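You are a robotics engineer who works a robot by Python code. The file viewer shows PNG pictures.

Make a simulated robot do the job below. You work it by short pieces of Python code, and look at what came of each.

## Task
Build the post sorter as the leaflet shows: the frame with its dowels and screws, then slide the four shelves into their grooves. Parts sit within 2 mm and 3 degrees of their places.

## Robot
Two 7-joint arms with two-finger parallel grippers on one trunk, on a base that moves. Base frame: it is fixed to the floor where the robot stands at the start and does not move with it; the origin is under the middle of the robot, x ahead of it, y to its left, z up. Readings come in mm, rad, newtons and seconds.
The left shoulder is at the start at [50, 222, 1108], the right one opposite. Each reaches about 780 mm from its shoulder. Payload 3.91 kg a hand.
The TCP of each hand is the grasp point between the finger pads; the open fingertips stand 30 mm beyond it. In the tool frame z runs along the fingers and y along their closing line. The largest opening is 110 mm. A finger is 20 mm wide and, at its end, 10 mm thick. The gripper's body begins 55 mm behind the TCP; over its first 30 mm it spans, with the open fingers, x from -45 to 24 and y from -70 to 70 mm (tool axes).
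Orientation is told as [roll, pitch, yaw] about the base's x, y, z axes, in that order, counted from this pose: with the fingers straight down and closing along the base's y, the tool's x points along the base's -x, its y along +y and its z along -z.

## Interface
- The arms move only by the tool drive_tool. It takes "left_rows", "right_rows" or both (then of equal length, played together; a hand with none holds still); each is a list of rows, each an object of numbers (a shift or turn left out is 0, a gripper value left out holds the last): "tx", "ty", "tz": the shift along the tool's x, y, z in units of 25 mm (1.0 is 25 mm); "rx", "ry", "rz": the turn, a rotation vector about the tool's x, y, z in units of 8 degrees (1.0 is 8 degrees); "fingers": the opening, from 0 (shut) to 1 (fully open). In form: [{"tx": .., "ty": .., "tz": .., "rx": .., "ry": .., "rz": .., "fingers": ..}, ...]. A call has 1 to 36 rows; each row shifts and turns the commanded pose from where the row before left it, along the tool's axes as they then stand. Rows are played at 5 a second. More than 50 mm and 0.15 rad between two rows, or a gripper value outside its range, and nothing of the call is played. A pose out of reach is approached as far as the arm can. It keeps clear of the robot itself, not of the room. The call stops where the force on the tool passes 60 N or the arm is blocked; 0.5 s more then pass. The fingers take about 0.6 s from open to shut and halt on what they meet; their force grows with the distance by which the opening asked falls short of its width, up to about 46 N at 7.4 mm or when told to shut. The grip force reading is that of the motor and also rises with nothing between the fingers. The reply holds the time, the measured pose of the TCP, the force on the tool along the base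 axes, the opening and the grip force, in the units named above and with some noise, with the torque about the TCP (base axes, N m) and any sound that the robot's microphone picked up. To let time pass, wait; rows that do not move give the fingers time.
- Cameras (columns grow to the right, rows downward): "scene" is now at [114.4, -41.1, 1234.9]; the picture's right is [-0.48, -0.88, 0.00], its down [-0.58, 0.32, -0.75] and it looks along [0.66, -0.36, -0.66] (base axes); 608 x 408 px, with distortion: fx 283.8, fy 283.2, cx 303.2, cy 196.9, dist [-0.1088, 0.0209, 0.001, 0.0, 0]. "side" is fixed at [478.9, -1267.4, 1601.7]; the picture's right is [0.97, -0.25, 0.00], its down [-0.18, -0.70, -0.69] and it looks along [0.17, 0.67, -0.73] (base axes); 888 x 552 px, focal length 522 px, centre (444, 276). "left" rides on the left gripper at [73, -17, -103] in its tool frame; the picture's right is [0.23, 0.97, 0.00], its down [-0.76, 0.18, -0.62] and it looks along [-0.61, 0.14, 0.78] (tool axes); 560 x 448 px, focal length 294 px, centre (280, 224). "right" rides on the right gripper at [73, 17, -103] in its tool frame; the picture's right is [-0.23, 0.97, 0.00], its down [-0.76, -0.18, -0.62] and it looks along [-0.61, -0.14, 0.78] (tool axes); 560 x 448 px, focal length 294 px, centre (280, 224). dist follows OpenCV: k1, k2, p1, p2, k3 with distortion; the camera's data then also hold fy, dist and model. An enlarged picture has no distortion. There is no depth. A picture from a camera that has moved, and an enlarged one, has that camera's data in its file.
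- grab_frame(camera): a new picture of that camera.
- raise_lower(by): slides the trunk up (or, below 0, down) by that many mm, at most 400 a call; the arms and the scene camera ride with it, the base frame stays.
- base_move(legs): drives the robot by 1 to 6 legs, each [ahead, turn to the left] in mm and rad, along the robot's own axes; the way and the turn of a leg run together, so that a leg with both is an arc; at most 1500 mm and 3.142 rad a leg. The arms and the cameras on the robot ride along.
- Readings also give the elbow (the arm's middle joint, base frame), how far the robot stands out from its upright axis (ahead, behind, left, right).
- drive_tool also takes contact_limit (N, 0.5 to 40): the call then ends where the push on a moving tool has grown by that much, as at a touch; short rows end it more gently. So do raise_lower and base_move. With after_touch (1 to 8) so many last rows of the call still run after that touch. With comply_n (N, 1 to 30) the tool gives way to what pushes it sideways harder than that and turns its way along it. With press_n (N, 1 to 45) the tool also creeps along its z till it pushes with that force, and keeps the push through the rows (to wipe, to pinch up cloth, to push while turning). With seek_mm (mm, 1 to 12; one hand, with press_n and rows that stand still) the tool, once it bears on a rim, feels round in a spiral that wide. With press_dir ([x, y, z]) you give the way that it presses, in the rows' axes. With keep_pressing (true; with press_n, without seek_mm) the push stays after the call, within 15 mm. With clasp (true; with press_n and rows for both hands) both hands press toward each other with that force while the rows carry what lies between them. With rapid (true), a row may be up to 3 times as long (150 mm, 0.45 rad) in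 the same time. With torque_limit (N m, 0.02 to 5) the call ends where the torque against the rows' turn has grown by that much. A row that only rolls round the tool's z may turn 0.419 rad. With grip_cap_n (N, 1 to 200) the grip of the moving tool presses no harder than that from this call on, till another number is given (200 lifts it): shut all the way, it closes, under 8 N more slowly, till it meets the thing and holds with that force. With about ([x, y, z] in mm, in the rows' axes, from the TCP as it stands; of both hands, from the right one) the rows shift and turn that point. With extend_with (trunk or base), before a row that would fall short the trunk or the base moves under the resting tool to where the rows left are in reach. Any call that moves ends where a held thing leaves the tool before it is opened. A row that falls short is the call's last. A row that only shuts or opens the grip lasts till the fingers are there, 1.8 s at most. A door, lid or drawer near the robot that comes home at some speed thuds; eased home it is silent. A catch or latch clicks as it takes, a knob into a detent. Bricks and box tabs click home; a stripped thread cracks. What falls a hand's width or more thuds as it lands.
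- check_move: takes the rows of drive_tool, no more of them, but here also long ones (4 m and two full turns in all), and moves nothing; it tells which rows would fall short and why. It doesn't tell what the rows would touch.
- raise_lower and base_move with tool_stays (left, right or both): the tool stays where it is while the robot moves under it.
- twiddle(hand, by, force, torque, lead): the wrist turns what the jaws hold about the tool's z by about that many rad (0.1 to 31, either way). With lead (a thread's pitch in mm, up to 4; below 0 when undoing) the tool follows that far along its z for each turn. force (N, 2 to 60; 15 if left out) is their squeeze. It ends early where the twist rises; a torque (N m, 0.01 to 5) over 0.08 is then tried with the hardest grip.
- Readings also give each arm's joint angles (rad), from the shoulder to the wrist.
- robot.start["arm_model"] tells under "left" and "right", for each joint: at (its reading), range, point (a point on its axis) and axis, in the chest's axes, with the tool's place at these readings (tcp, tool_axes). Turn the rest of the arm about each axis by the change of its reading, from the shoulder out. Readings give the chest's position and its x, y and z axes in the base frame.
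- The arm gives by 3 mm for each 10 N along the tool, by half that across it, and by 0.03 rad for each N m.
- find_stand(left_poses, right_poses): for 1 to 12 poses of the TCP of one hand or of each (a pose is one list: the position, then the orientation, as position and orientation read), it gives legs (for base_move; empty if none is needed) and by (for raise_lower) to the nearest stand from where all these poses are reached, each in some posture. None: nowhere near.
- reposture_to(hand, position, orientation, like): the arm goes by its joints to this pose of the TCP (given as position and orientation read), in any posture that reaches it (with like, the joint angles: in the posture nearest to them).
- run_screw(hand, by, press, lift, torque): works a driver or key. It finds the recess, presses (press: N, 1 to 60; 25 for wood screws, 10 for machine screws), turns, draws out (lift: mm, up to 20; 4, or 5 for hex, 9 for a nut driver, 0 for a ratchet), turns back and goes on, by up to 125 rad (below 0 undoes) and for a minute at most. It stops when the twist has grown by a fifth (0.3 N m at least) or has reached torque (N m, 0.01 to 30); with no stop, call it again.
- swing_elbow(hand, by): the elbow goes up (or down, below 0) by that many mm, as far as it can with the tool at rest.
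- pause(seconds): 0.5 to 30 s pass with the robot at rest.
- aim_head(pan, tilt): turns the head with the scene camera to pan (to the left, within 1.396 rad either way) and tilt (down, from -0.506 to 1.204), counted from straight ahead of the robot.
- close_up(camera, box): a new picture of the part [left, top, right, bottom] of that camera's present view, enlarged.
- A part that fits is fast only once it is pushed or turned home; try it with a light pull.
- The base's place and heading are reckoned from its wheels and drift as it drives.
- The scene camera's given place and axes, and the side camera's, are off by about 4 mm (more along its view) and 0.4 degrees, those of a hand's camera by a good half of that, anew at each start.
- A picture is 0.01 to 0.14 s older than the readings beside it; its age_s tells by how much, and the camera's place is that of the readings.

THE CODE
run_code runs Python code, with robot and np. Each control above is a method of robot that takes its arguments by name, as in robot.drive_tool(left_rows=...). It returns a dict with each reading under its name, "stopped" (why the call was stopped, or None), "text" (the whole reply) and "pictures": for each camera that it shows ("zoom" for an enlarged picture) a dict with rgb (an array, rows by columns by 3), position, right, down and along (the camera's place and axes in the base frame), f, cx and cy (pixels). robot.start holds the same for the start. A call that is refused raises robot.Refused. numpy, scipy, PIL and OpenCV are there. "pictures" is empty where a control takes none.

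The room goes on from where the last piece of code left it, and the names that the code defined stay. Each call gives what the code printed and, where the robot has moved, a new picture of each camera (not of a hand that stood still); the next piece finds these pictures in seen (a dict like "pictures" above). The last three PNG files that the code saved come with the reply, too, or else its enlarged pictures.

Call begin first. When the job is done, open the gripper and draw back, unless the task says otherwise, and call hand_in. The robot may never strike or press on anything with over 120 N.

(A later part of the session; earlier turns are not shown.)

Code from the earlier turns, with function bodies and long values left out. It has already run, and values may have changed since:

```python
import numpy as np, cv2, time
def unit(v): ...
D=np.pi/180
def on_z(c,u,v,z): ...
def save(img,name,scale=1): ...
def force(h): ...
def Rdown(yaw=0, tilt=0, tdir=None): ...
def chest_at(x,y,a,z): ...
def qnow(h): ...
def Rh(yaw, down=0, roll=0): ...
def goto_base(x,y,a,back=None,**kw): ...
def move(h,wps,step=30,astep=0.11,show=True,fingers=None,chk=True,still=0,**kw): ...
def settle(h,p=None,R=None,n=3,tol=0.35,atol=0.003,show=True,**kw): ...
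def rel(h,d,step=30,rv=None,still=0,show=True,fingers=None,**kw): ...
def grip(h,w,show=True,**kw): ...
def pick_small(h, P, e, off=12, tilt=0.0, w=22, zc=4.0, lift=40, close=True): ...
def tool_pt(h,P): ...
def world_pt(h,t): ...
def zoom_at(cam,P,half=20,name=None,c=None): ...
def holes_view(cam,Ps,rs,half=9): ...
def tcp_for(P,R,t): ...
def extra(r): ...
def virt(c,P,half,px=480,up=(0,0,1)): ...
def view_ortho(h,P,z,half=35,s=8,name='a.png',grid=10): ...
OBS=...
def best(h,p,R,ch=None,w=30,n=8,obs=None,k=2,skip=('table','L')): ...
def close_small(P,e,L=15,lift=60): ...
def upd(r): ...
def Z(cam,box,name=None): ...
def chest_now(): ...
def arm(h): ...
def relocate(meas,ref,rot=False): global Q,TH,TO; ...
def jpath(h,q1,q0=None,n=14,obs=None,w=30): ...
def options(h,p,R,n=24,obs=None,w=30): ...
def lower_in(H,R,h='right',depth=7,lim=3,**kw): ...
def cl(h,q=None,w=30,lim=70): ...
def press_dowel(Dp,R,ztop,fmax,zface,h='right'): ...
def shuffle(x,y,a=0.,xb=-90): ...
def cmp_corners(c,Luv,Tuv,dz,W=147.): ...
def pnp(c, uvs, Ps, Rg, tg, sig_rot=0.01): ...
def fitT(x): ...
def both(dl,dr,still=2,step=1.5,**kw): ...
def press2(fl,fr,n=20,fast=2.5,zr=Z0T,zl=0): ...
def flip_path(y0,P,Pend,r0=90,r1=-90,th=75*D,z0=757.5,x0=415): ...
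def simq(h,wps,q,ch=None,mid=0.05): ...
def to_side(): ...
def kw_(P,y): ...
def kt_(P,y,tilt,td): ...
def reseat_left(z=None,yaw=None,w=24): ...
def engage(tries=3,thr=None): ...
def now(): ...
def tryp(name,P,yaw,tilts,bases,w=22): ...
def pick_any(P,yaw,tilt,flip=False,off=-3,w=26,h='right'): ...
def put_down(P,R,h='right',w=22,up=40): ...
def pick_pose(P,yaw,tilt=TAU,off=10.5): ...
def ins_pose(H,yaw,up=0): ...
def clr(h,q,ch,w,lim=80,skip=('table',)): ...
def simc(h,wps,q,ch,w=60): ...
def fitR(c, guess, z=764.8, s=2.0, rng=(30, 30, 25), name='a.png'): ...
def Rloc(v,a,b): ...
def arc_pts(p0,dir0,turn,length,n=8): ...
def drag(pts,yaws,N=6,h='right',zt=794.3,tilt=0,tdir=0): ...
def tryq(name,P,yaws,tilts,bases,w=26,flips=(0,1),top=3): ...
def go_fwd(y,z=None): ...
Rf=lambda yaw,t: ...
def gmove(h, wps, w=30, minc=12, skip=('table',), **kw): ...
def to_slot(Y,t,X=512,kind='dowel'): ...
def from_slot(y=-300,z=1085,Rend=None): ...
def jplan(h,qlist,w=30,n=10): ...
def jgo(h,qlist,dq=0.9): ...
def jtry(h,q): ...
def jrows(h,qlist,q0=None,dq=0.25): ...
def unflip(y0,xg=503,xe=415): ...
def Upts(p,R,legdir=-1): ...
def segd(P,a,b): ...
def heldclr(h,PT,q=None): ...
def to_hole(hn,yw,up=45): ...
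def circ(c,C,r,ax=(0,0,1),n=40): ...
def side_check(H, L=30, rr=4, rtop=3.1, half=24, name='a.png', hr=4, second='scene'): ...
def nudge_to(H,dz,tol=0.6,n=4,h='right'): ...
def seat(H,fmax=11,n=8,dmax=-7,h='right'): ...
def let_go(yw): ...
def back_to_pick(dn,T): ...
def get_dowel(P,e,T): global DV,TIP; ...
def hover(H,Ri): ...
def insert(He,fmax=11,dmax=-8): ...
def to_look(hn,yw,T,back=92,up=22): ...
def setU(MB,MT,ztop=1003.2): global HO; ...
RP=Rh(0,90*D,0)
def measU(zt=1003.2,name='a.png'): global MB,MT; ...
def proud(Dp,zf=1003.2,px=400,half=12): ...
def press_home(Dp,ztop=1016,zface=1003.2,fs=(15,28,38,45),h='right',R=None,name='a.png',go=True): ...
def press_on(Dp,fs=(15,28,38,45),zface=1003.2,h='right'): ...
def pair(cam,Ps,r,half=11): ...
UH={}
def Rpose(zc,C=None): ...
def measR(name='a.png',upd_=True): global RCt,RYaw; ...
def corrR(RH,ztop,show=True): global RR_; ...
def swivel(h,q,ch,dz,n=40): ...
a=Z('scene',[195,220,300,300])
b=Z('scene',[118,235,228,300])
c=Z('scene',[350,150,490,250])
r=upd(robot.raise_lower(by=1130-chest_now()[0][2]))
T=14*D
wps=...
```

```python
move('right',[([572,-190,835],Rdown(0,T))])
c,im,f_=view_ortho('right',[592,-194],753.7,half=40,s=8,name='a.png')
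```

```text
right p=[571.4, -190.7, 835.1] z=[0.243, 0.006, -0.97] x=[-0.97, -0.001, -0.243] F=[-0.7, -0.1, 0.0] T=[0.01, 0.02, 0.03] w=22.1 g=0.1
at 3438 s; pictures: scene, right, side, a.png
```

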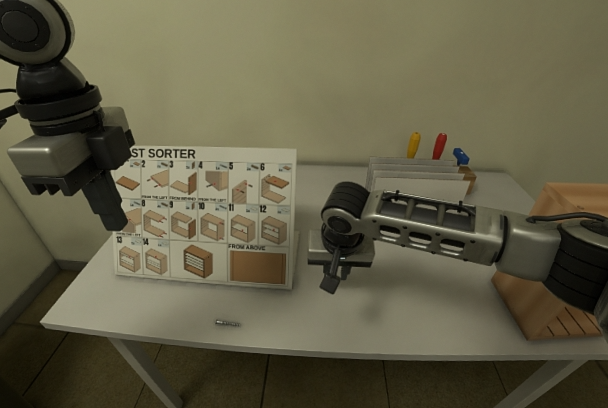

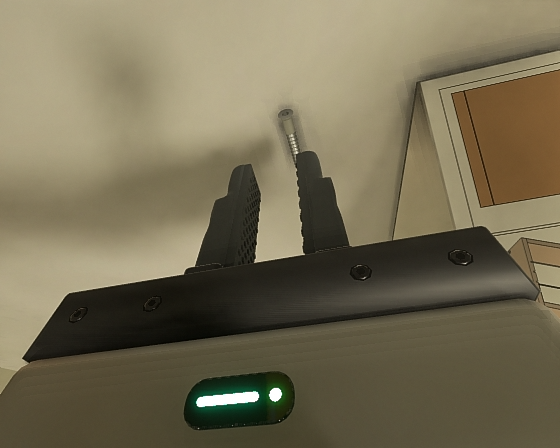

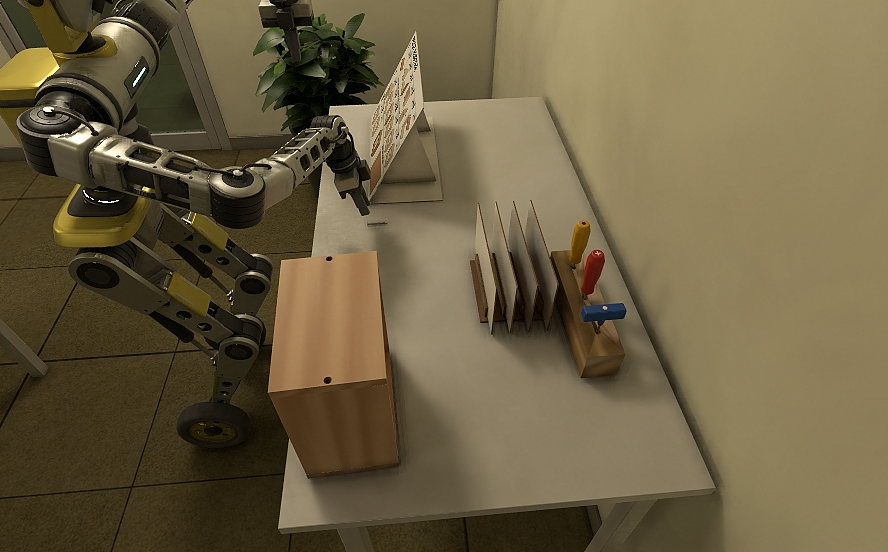

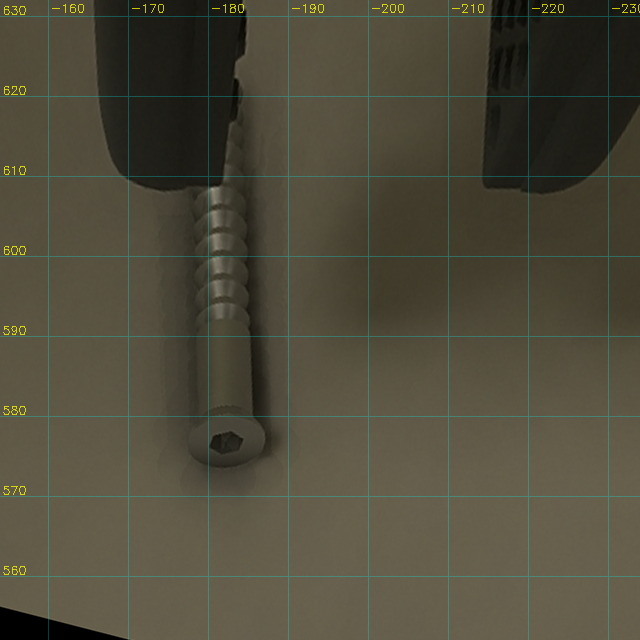

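```python
relocate([601,-182],[592.5,-194])
upd(robot.pause(seconds=0.5))
move('right',[([563,-191,832],Rdown(0,T))])
c,im,f_=view_ortho('right',[592,-194],753.7,half=40,s=8,name='a.png')
```

```text
angle 0.0
shift [ -8.5 -12. ] TO [-28.8 -11.8   0. ] base [  58.19 -167.49    0.01]
right p=[562.2, -190.3, 833.3] z=[0.243, -0.005, -0.97] x=[-0.97, -0.004, -0.243] F=[-0.8, 0.4, -0.4] T=[-0.01, -0.01, 0.02] w=22.1 g=0.1
at 3439 s; pictures: scene, right, side, a.png
```

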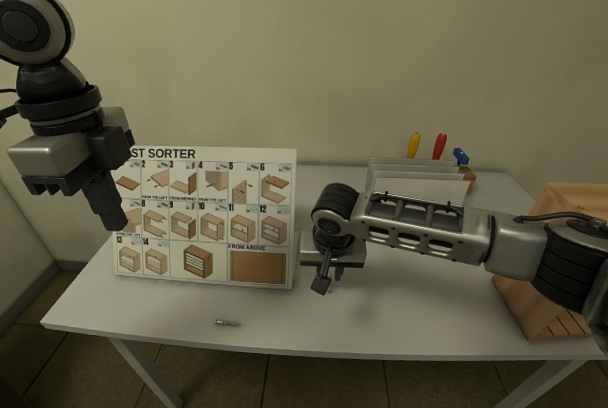

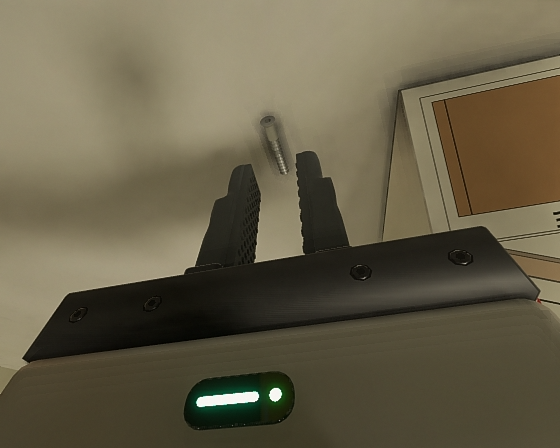

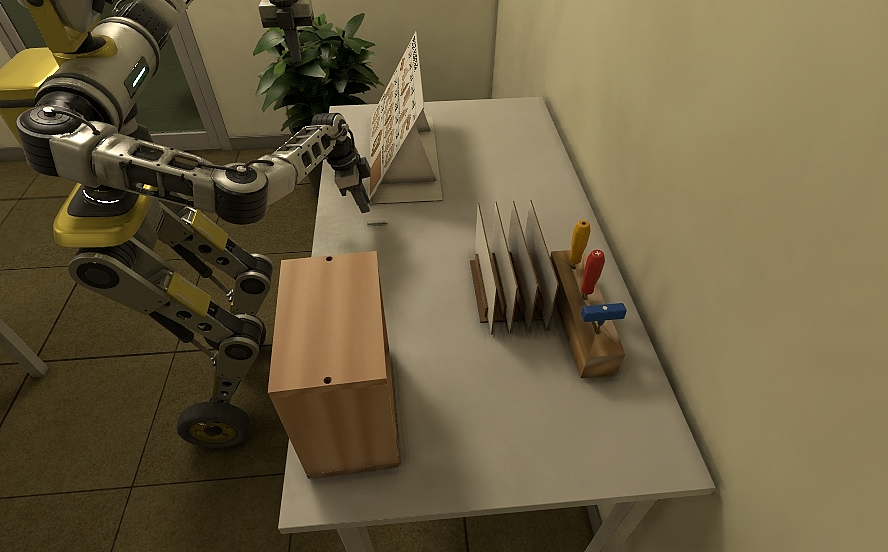

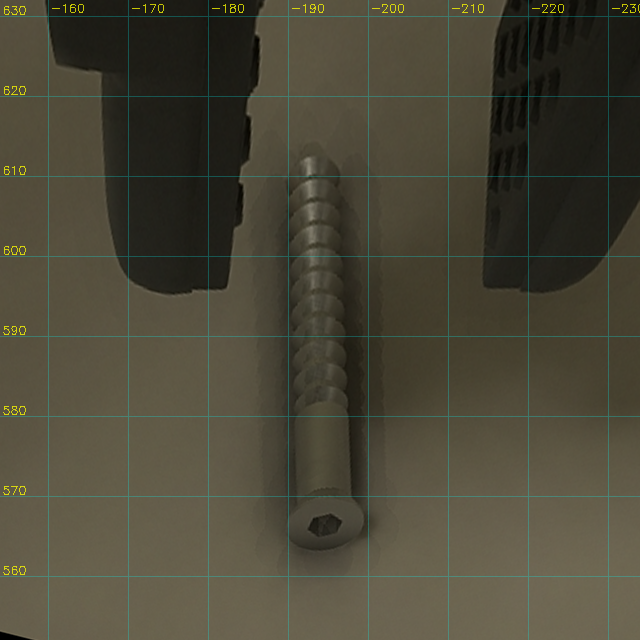

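```python
TS=11*D
Ps=np.array([590.3,-193.8,753.6]); es=np.array([np.cos(1.8*D),np.sin(1.8*D),-0.03]); 
R=pick_small('right',Ps,unit(es*[1,1,0]),off=9.5,tilt=TS)
print(np.round(tool_pt('right',Ps),1))
TIP,DV=close_small(Ps,unit(es),L=24.5)
```

```text
settled 2 err [ 0.58 -0.35 -0.04] 0.0054
STOP stopped in row 9 (right hand): the force on the tool changed by as much as was asked; the commanded pose now lies on the row's line, as far along as the tool got
right p=[576.0, -195.4, 781.7] z=[0.195, 0.005, -0.981] x=[-0.98, -0.034, -0.195] F=[-0.6, 0.1, 0.5] T=[-0.01, 0.02, 0.01] w=22.1 g=0.1
[-8.6  1.2 30.4]
right p=[576.0, -195.4, 781.8] z=[0.195, 0.005, -0.981] x=[-0.98, -0.034, -0.195] F=[-0.0, 0.2, 0.6] T=[-0.0, 0.01, 0.0] w=5.3 g=46.2
right p=[575.4, -195.2, 841.8] z=[0.195, 0.005, -0.981] x=[-0.98, -0.034, -0.195] F=[0.8, -0.4, -0.3] T=[-0.01, 0.03, 0.01] w=5.3 g=46.5
centre [-8.6  0.  30.4] dir [-0.97  0.    0.22] tip [-32.5   0.   35.8]
at 3446 s; pictures: scene, right, side, a.png, b.png
```

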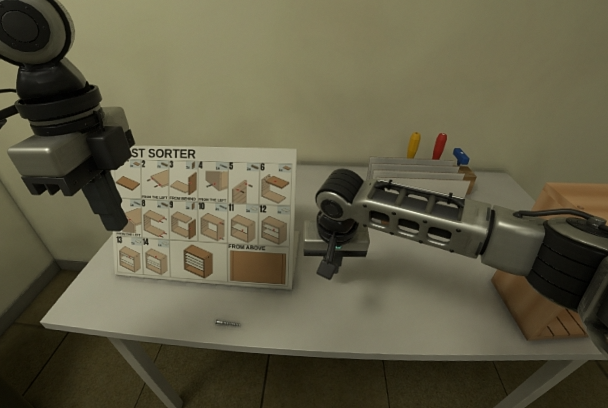

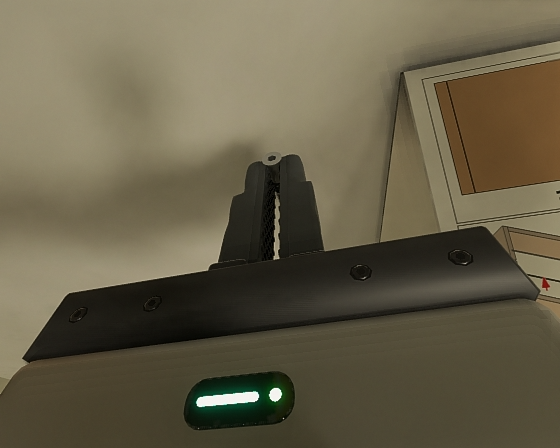

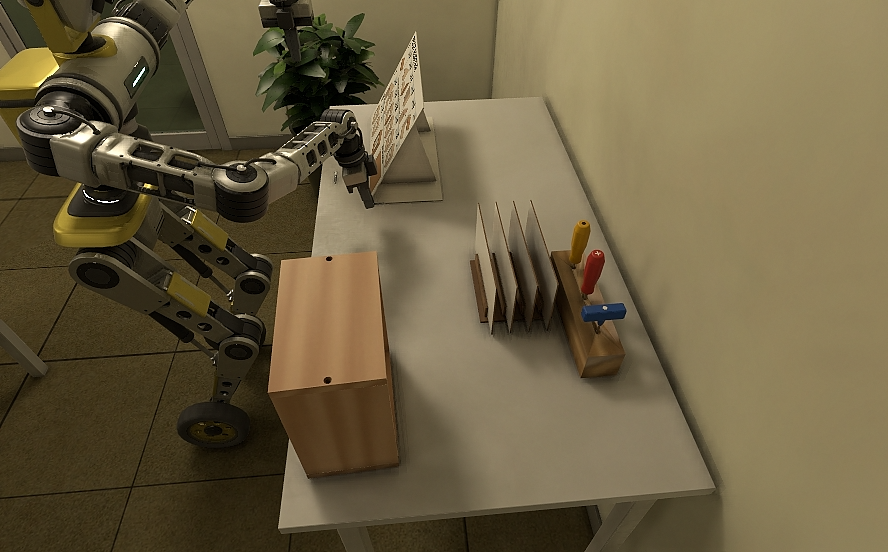

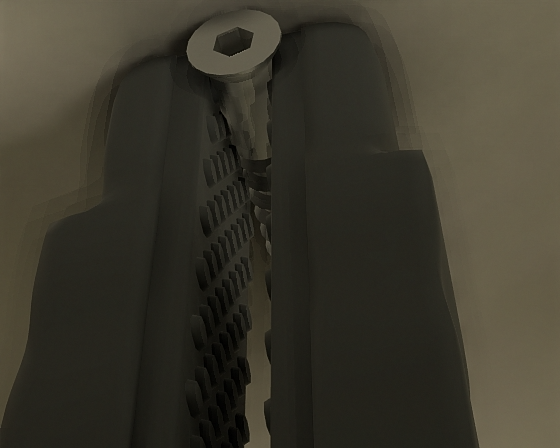

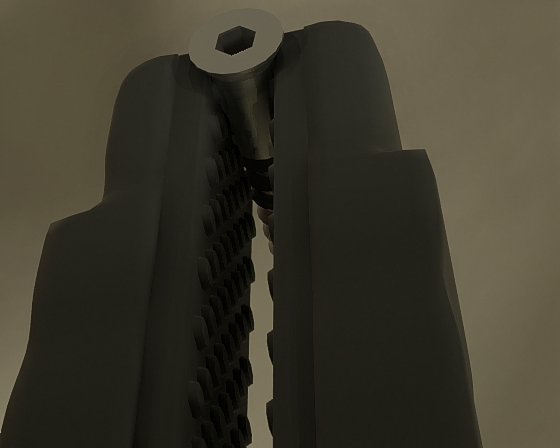

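```python
TI=np.arcsin(DV[2]); yw=-50
HO={'T':np.array([548.6,-581.1,1018.]),'B':np.array([560.5,-801.4,1018.])}
Ri=Rh(yw*D,TI); b=-np.array([np.cos(yw*D),np.sin(yw*D),0]); p=tcp_for(HO['T']+b*92+[0,0,22],Ri,TIP)
wps=[([470,-230,930],Rdown(0,20*D)),([460,-300,1010],Rh(0,60*D,90*D)),([480,-390,1095],Rh(-15*D,42*D,0)),(p+[0,0,30],Ri),(p,Ri)]
simc('right',wps+[(tcp_for(HO['T']-[0,0,15],Ri,TIP),Ri)],qnow('right'),chest_now(),w=6)
gmove('right',wps,w=8,astep=0.13)
out,im=holes_view('right',[HO['T']],[5],half=12); save(im,'c.png')
```

```text
[ 470 -230  930] [ 1.52  0.52 -1.61  2.05  1.16 -1.53  1.56] 0.0 0.46 {} elb [ 377. -518. 1119.]
  [ 460 -300 1010] [ 1.9   0.78 -1.75  2.3   1.25 -1.43 -0.01] 0.0 0.21 {} elb [ 325. -584. 1203.]
  [ 480 -390 1095] [ 2.2   1.   -1.86  2.38  1.14 -1.55 -1.51] 0.0 0.13 {} elb [ 257. -629. 1233.]
  [ 472. -489. 1110.] [ 2.38  0.8  -2.37  2.4   0.81 -1.98 -0.9 ] 0.0 0.02 {} elb [ 271. -593. 1281.]
  [ 472. -489. 1080.] [ 2.31  0.76 -2.43  2.4   0.76 -1.98 -0.8 ] 0.0 0.02 {'U': 69} elb [ 287. -584. 1274.]
  [ 531. -560. 1043.] [ 2.    1.06 -2.26  2.17  0.35 -1.81 -1.12] 0.0 0.09 {'T': 22, 'U': 7} elb [ 261. -641. 1188.]
right p=[471.1, -490.5, 1078.6] z=[0.625, -0.748, -0.223] x=[0.143, -0.171, 0.975] F=[0.5, 1.1, -0.2] T=[0.01, -0.02, -0.01] w=5.3 g=45.9 [ 2.26  0.8  -2.37  2.41  0.72 -2.02 -0.84] {'T': 79, 'U': 67}
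   right [ 544.8 -585.2 1018. ] 5.4 0.039
at 3456 s; pictures: scene, right, side, c.png
```

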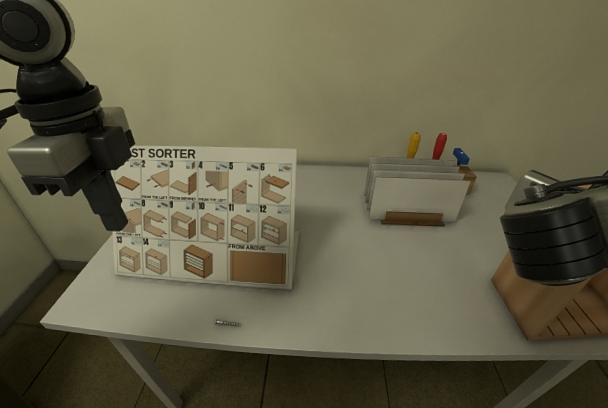

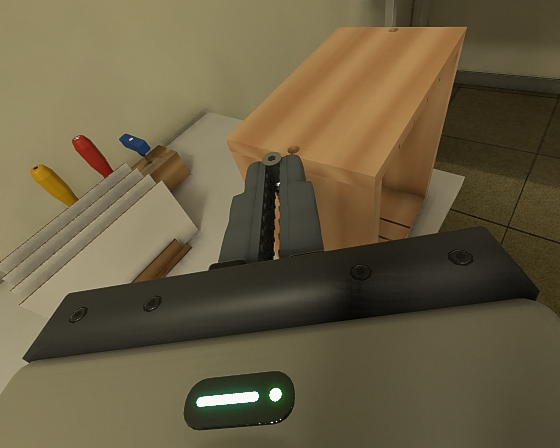

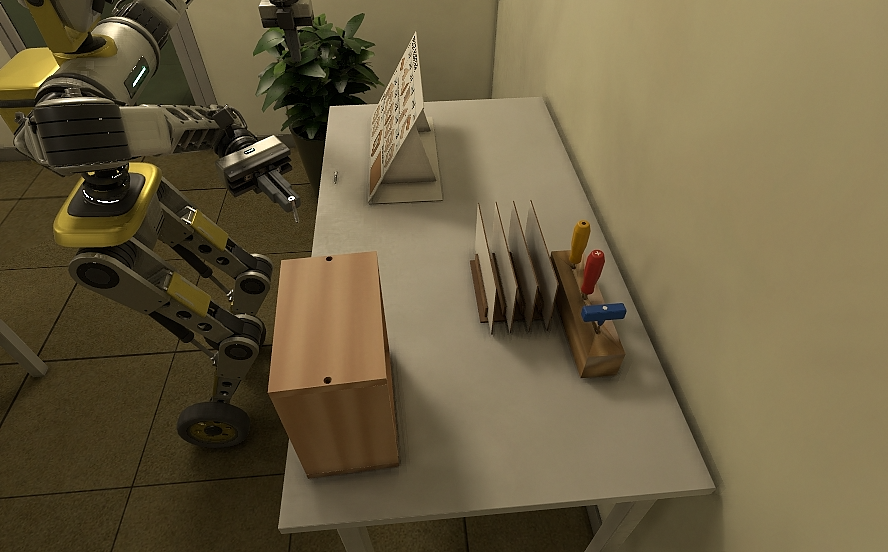

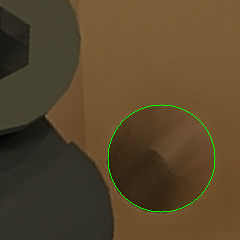

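```python
o,_=holes_view('side',[UH['side'][1]+[0,0,14.8]],[5],half=12)
HS_T=o[0][2]
H=on_z({'position':out[0][0]},0,0,0) if False else out[0][0]+out[0][1]*((1020.5-out[0][0][2])/out[0][1][2]); print(H)
SOFF=HS_T-H; print(SOFF)
hover(H,Ri)
v,Hs_,dz=side_check(H,L=49,rr=2.5,rtop=4.9,half=36,hr=5,second=None)
```

```text
side [ 550.67 -582.2  1018.  ] 5.4 0.05
[ 542.53 -582.82 1020.5 ]
[ 8.14  0.62 -2.5 ]
right p=[523.5, -562.2, 1086.8] z=[0.632, -0.742, -0.224] x=[0.145, -0.17, 0.975] F=[-0.1, -0.8, -0.2] T=[0.0, -0.01, 0.0] w=5.3 g=45.4 [ 2.26  1.05 -2.39  2.22  0.47 -1.78 -1.15] {'T': 65, 'U': 51}
settled 1 err [ 0.4  -0.94 -0.8 ] 0.0073
{'T': 47, 'U': 32}
   side [ 550.57 -582.2  1018.  ] 5.4 0.046
tip-hole (arm) [-0.34  1.09  6.75] px/mm 10.0
at 3460 s; pictures: scene, right, side, a.png
```

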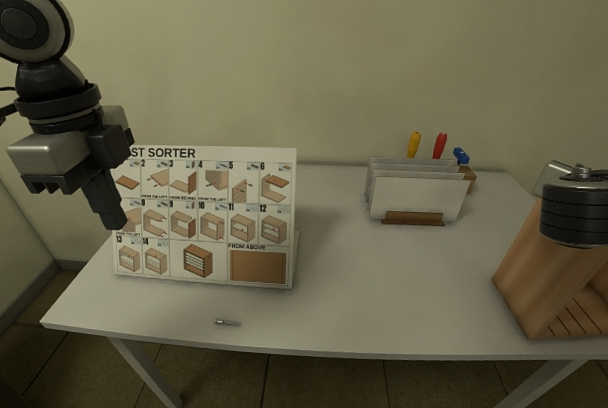

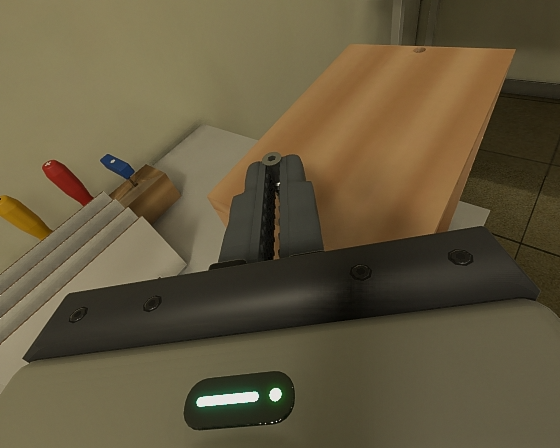

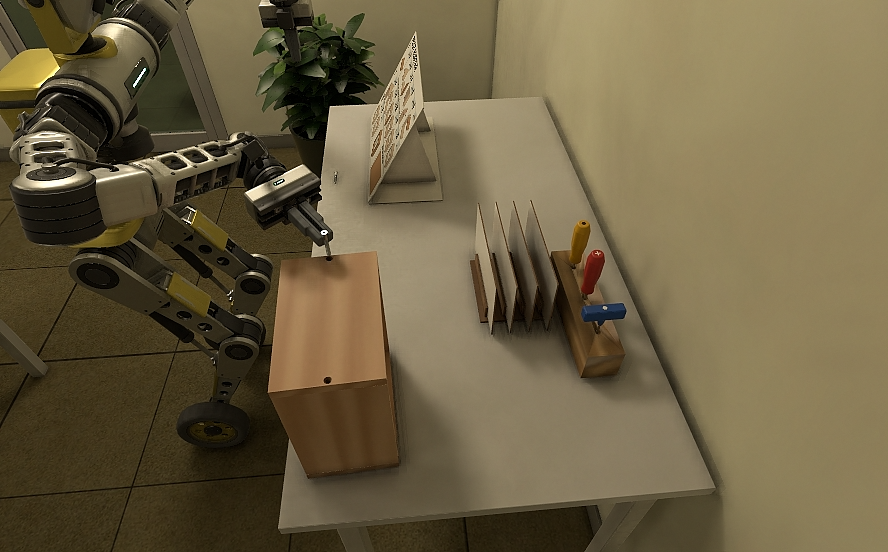

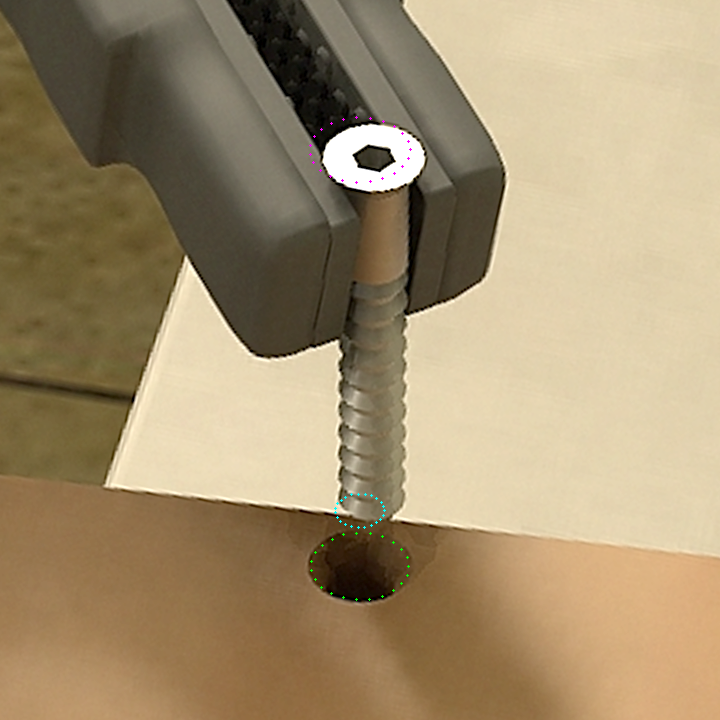

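```python
He=H+[-1.6,1.2,0.5]
e=insert(He)
if e[2]<-3 and np.linalg.norm(force('right'))<4:
    r=rel('right',[0,0,-9],step=1.0,contact_limit=4,comply_n=1.5); print(np.round(world_pt('right',TIP)-He,1))
v,Hs_,dz=side_check(H,L=49,rr=2.5,rtop=4.9,half=36,hr=5,second=None); print(cl('right',w=6))
```

```text
start [0.7 0.2 2.1]
touch [ 1.   0.4 -0.2] [-0.  -0.3  0.3]
   side [ 550.57 -582.1  1018.  ] 5.4 0.04
tip-hole (arm) [-0.64  1.61  0.34] px/mm 10.0
{'T': 41, 'U': 26}
at 3464 s; pictures: scene, right, side, a.png
```

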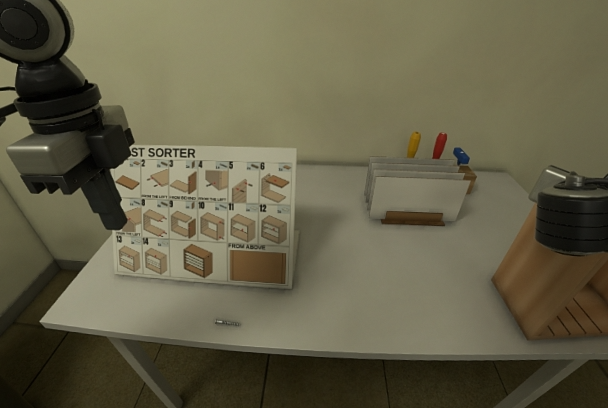

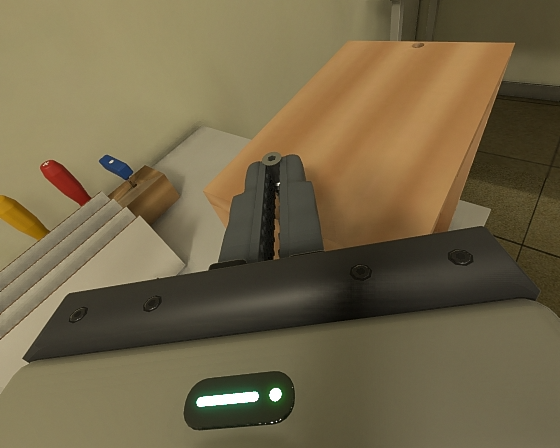

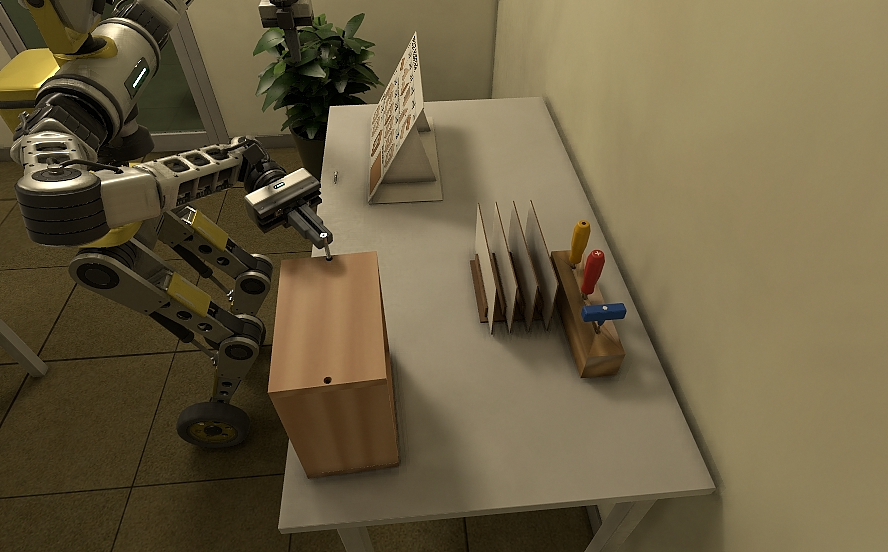

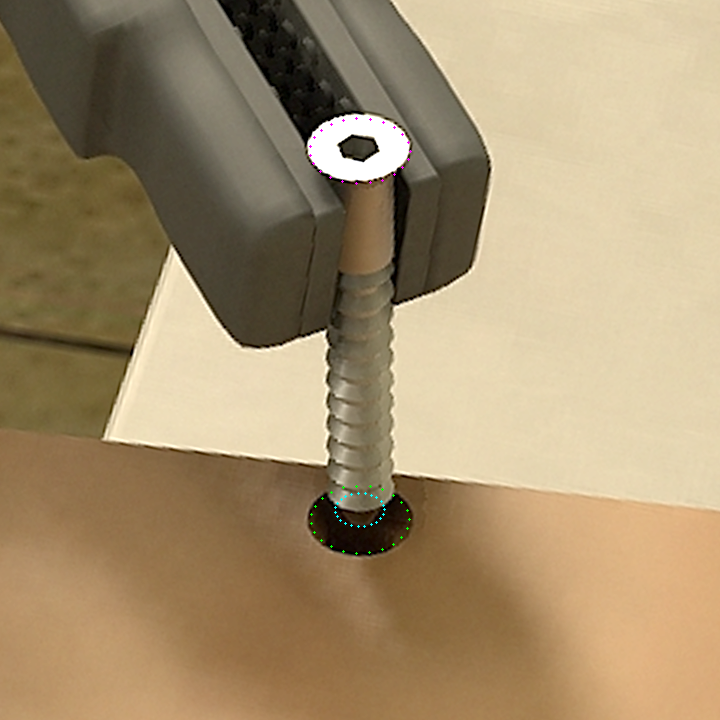

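```python
r=rel('right',[0,-1.0,-3],step=0.8,contact_limit=4,comply_n=1.5); print(np.round(world_pt('right',TIP)-He,1))
r=rel('right',[0,0,-13],step=1.0,contact_limit=4,comply_n=1.5); print(np.round(world_pt('right',TIP)-He,1))
v,Hs_,dz=side_check(H,L=49,rr=2.5,rtop=4.9,half=36,hr=5,second=None); print(cl('right',w=6))
```

```text
STOP stopped in row 4 (right hand): the force on the tool changed by as much as was asked; the commanded pose now lies on the row's line, as far along as the tool got
right p=[523.8, -559.7, 1060.2] z=[0.625, -0.751, -0.212] x=[0.134, -0.164, 0.977] F=[1.4, -0.2, 0.8] T=[-0.02, -0.05, -0.02] w=5.3 g=45.8
[ 0.9  0.4 -0.2]
STOP stopped in row 4 (right hand): the force on the tool changed by as much as was asked; the commanded pose now lies on the row's line, as far along as the tool got
right p=[523.5, -559.5, 1060.0] z=[0.629, -0.75, -0.204] x=[0.127, -0.16, 0.979] F=[0.1, 0.1, 0.5] T=[0.01, -0.03, -0.06] w=5.3 g=45.5
[ 1.   0.4 -0.1]
   side [ 550.57 -582.1  1018.  ] 5.4 0.04
tip-hole (arm) [-0.59  1.59  0.36] px/mm 10.0
{'T': 41, 'U': 26}
at 3467 s; pictures: scene, side, a.png
```

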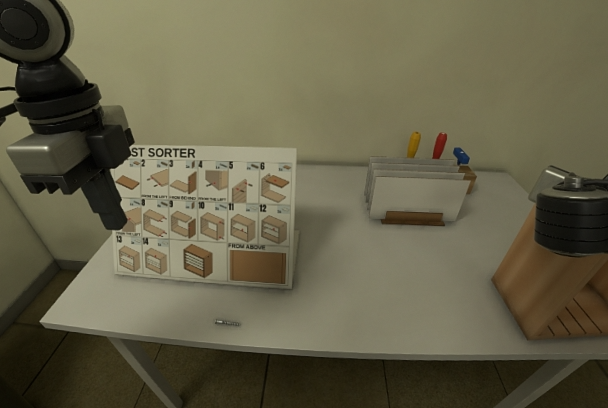

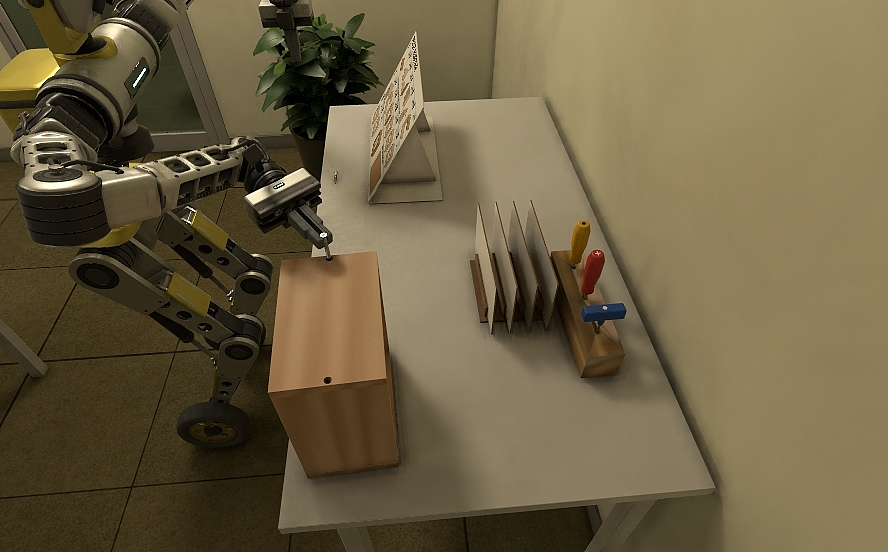

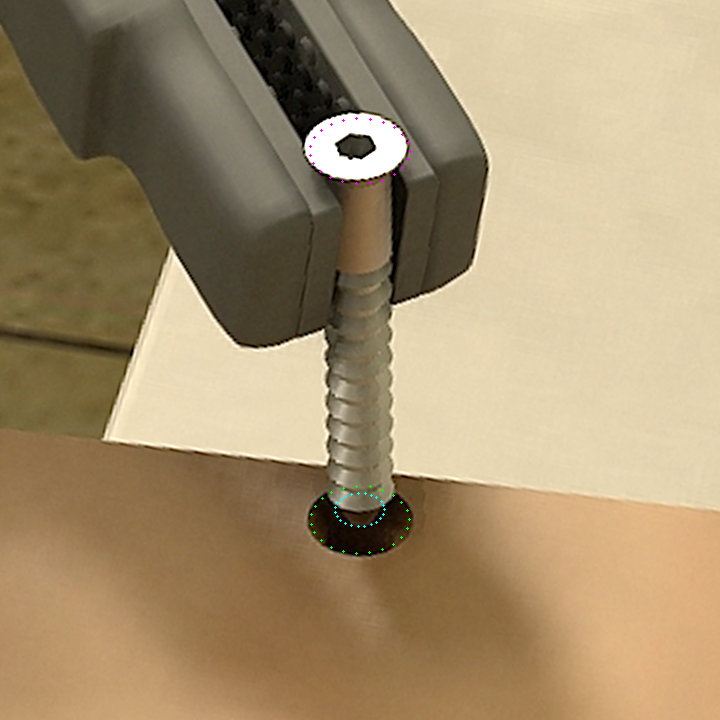

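```python
He=world_pt('right',TIP)+[0,-2.3,0.5]
rel('right',[0,-1,2.5],step=1,show=False)
settle('right',tcp_for(He+[0,0,2],Ri,TIP),Ri,n=3,tol=0.6,atol=0.01)
e=insert(He)
v,Hs_,dz=side_check(H,L=49,rr=2.5,rtop=4.9,half=36,hr=5,second=None); print(cl('right',w=6))
```

```text
settled 2 err [-1.04  0.34  0.27] 0.0088
start [ 0.7 -0.5  2.9]
touch [ 0.8 -1.6 -4.8] [-0.5 -0.4  2.7]
   side [ 550.77 -582.2  1018.  ] 5.4 0.038
tip-hole (arm) [ 0.19 -2.35 -3.92] px/mm 10.0
{'T': 38, 'U': 23}
at 3473 s; pictures: scene, right, side, a.png
```

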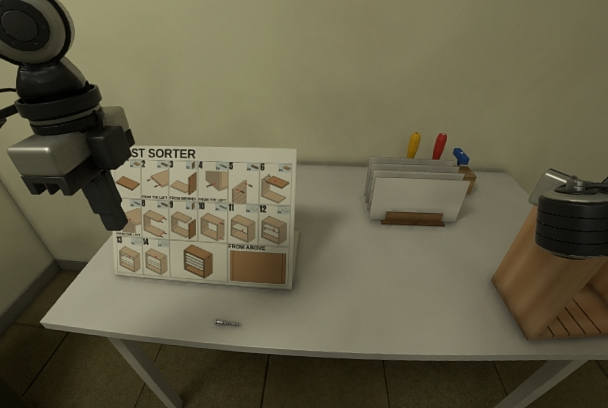

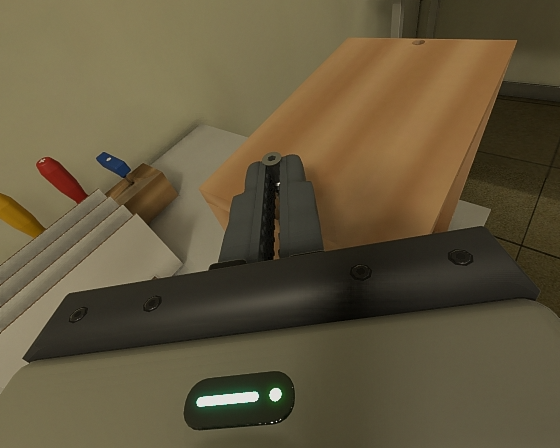

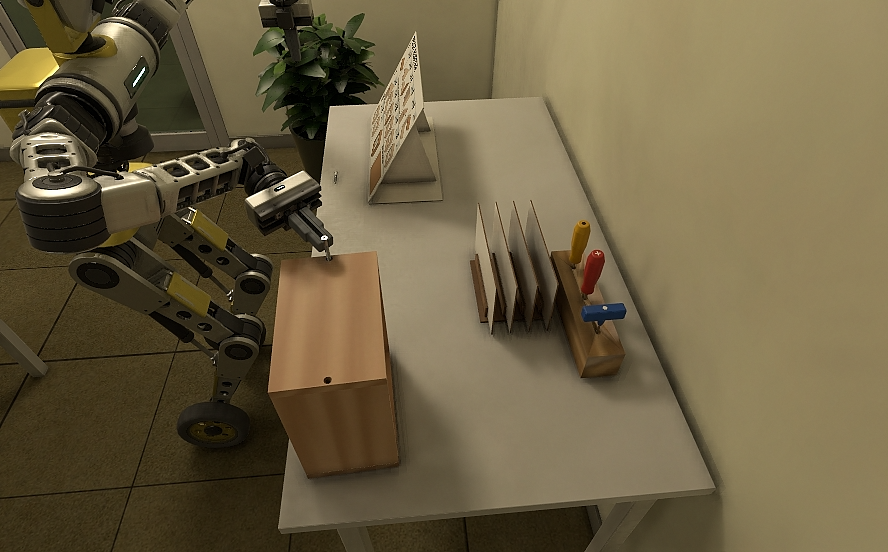

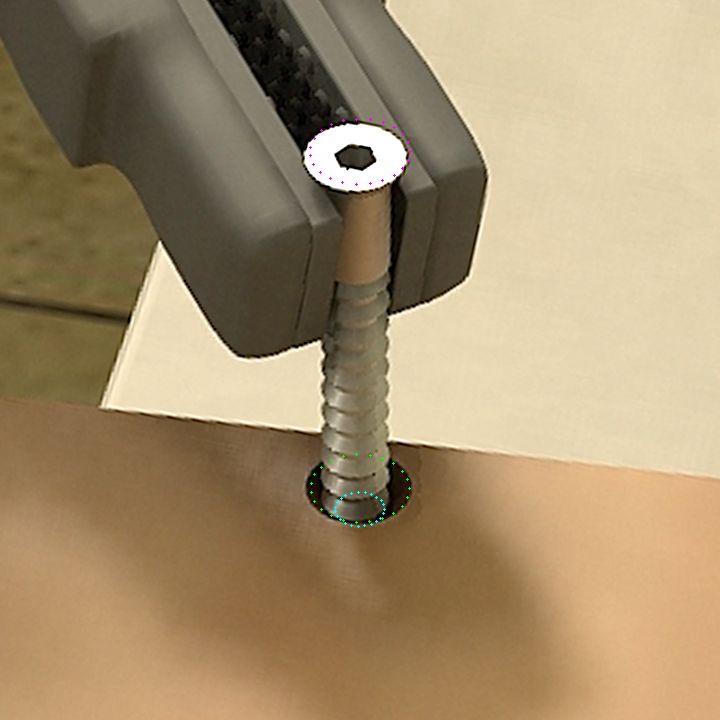

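```python
r=rel('right',[0.3,0,-14],step=1.0,contact_limit=4,comply_n=1.5); print(np.round(world_pt('right',TIP)-He,1))
v,Hs_,dz=side_check(H,L=49,rr=2.5,rtop=4.9,half=36,hr=5,second=None); print(cl('right',w=6))
```

```text
STOP stopped in row 9 (right hand): the force on the tool changed by as much as was asked; the commanded pose now lies on the row's line, as far along as the tool got
right p=[523.8, -563.6, 1049.5] z=[0.631, -0.747, -0.211] x=[0.139, -0.159, 0.977] F=[1.1, -0.3, -0.9] T=[0.01, 0.01, 0.0] w=5.3 g=46.1
[  0.   -1.7 -11.2]
   side [ 550.57 -582.   1018.  ] 5.4 0.039
tip-hole (arm) [ -0.58  -2.4  -10.33] px/mm 10.0
{'T': 30, 'U': 15}
at 3475 s; pictures: scene, right, side, a.png
```

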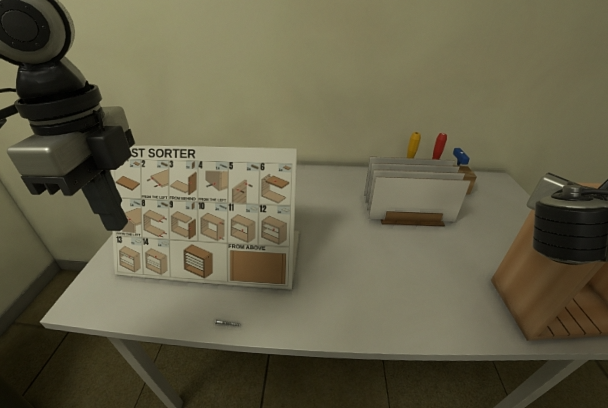

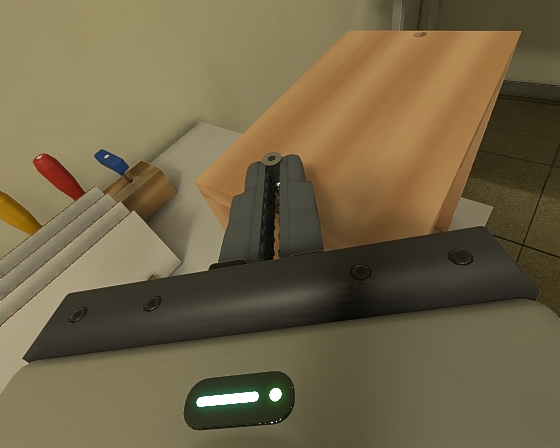

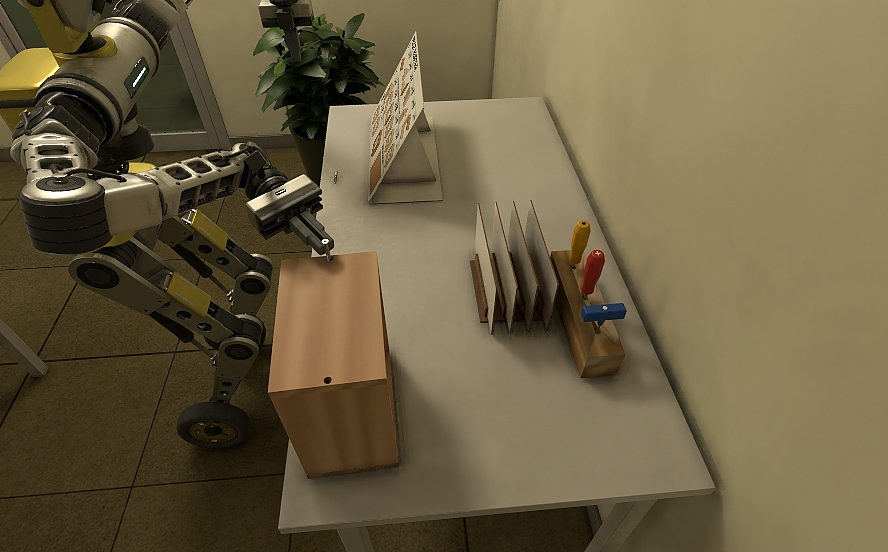

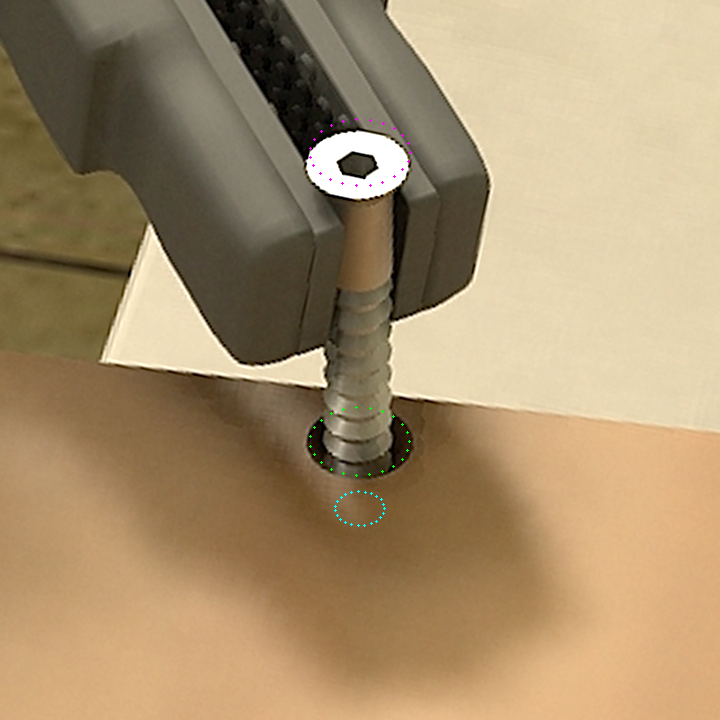

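```python
r=rel('right',[0,1.0,-7],step=1.0,contact_limit=4,comply_n=1.5); print(np.round(world_pt('right',TIP)-He,1))
v,Hs_,dz=side_check(H,L=49,rr=2.5,rtop=4.9,half=36,hr=5,second=None,name='b.png')
let_go(yw)
v=virt(zoom_at('side',HS_T+[0,0,15],40),HS_T+[0,0,15],30,720); im=v['rgb'].copy()
for zz in (0,27.7,35):
    for u in circ(v,HS_T+[0,0,zz],4.9,n=24): cv2.circle(im,(int(u[0]),int(u[1])),1,(255,0,255),-1)
save(im,'a.png')
```

```text
STOP stopped in row 8 (right hand): the force on the tool changed by as much as was asked; the commanded pose now lies on the row's line, as far along as the tool got
right p=[524.0, -562.8, 1044.4] z=[0.631, -0.748, -0.206] x=[0.136, -0.156, 0.978] F=[0.2, -0.4, -0.3] T=[-0.1, -0.02, -0.03] w=5.3 g=46.6
[  0.3  -1.  -16.2]
   side [ 550.47 -582.1  1018.  ] 5.4 0.038
tip-hole (arm) [ -0.32  -1.73 -15.29] px/mm 10.0
at 3481 s; pictures: scene, right, side, b.png, a.png
```

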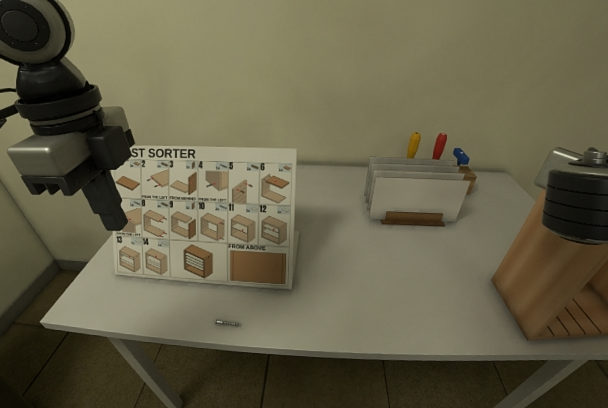

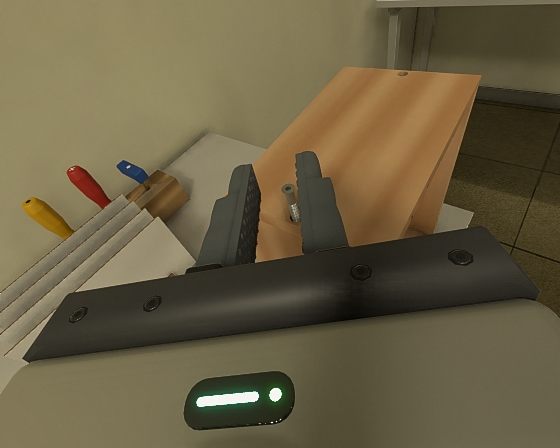

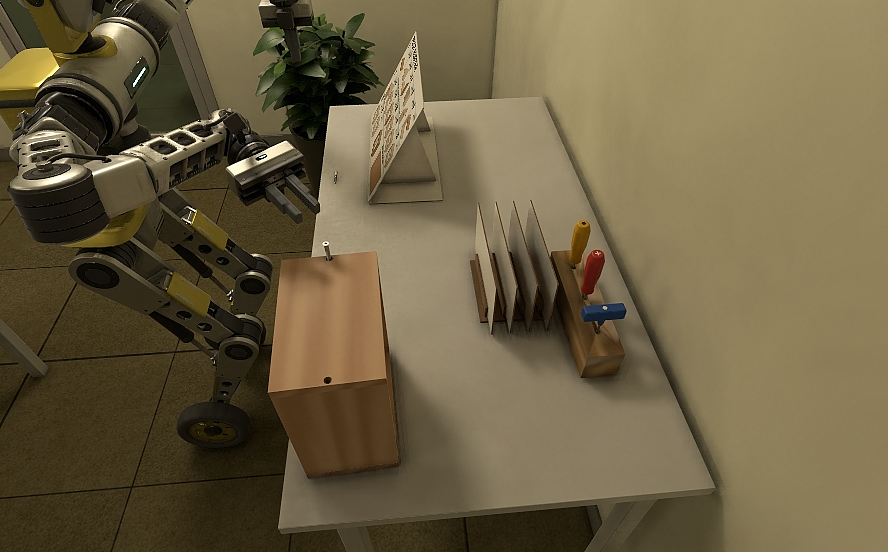

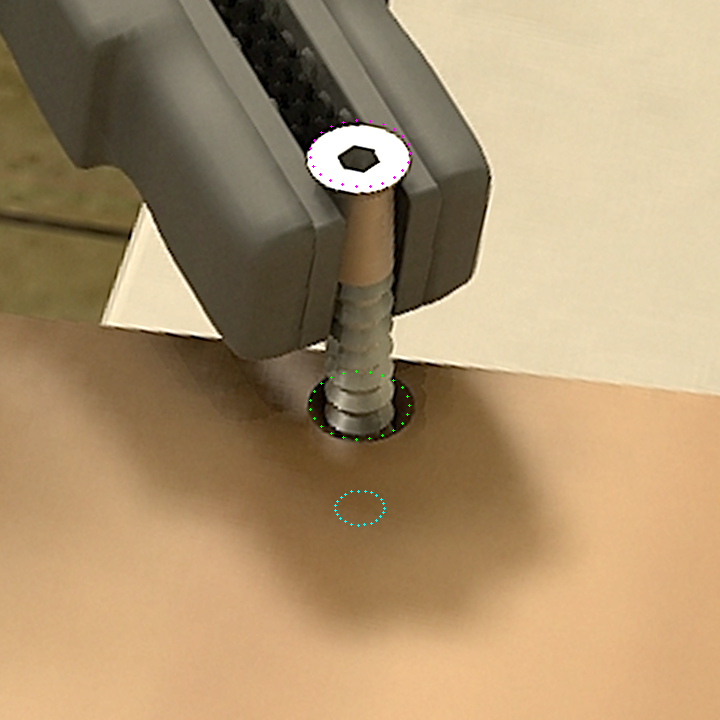

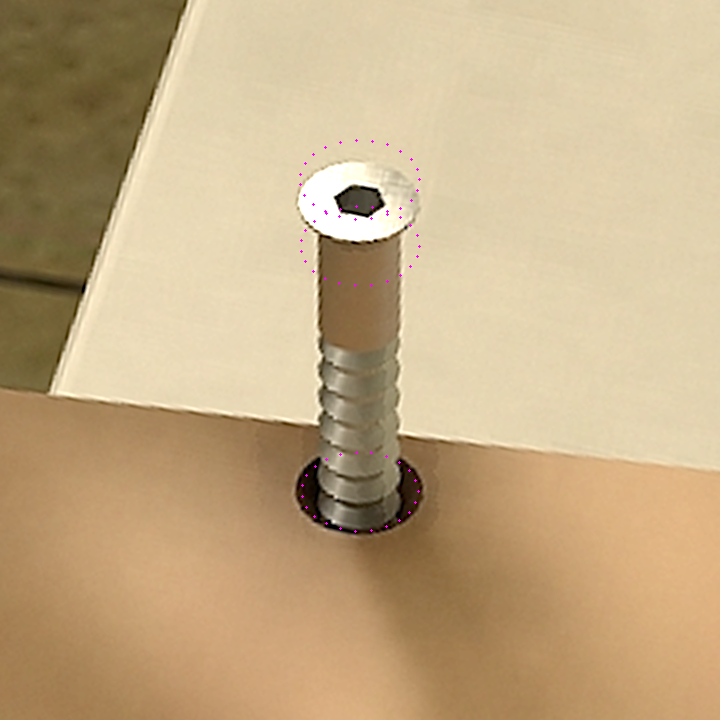

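```python
OBS['sT']=([535,-590,1018],[550,-575,1052])
Rp=Rdown(-90*D,11*D); pp=np.array([492,22,750.])-30*Rp[:,2]+[0,0,2]
for b in ((58,-167,0,1130),(58,-167,0,1060),(58,0,0,1080),(50,180,0,1060),(58,-100,25,1080)):
    ch=chest_at(b[0],b[1],b[2]*D,b[3]); print(b,best('right',pp,Rp,ch,w=22,k=4))
print(qnow('right'),qnow('left'))
```

```text
(58, -167, 0, 1130) []
(58, -167, 0, 1060) []
(58, 0, 0, 1080) [([1.47, -0.01, -1.83, 1.29, -1.64, 1.48, -0.24], 0.39, {'table': 0, 'lf0': 50, 'lf1': 40, 'lf2': 58, 'lf3': 77}), ([1.16, 0.0, -1.4, 1.29, 1.07, -1.79, 2.81], 0.19, {'table': 0, 'lf0': 50, 'lf1': 40, 'lf2': 58, 'lf3': 77}), ([1.65, -0.08, -2.08, 1.29, 1.76, -1.29, 2.89], 0.11, {'table': 0, 'lf0': 50, 'lf1': 40, 'lf2': 58, 'lf3': 77})]
(50, 180, 0, 1060) [([1.54, 0.55, -1.84, 1.7, -1.71, 1.47, -0.4], 0.53, {'table': 0, 'lf0': 50, 'lf1': 40, 'lf2': 58, 'lf3': 77}), ([1.33, 0.58, -1.56, 1.7, 1.28, -1.65, 2.71], 0.3, {'table': 0, 'lf0': 50, 'lf1': 40, 'lf2': 58, 'lf3': 77})]
(58, -100, 25, 1080) [([1.49, 0.27, -1.83, 1.44, -1.6, 1.47, 0.05], 0.54, {'table': 0, 'lf0': 50, 'lf1': 40, 'lf2': 58, 'lf3': 77}), ([0.94, 0.2, -1.05, 1.44, 0.86, -1.99, 2.99], 0.01, {'table': 0, 'lf0': 50, 'lf1': 40, 'lf2': 58, 'lf3': 77})]
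[ 2.07  1.09 -2.12  2.31  0.43 -1.95 -1.24] [ 2.24  1.03 -1.91  2.01  1.97 -1.65 -0.63]
at 3481 s; pictures: none, as the robot has not moved
```

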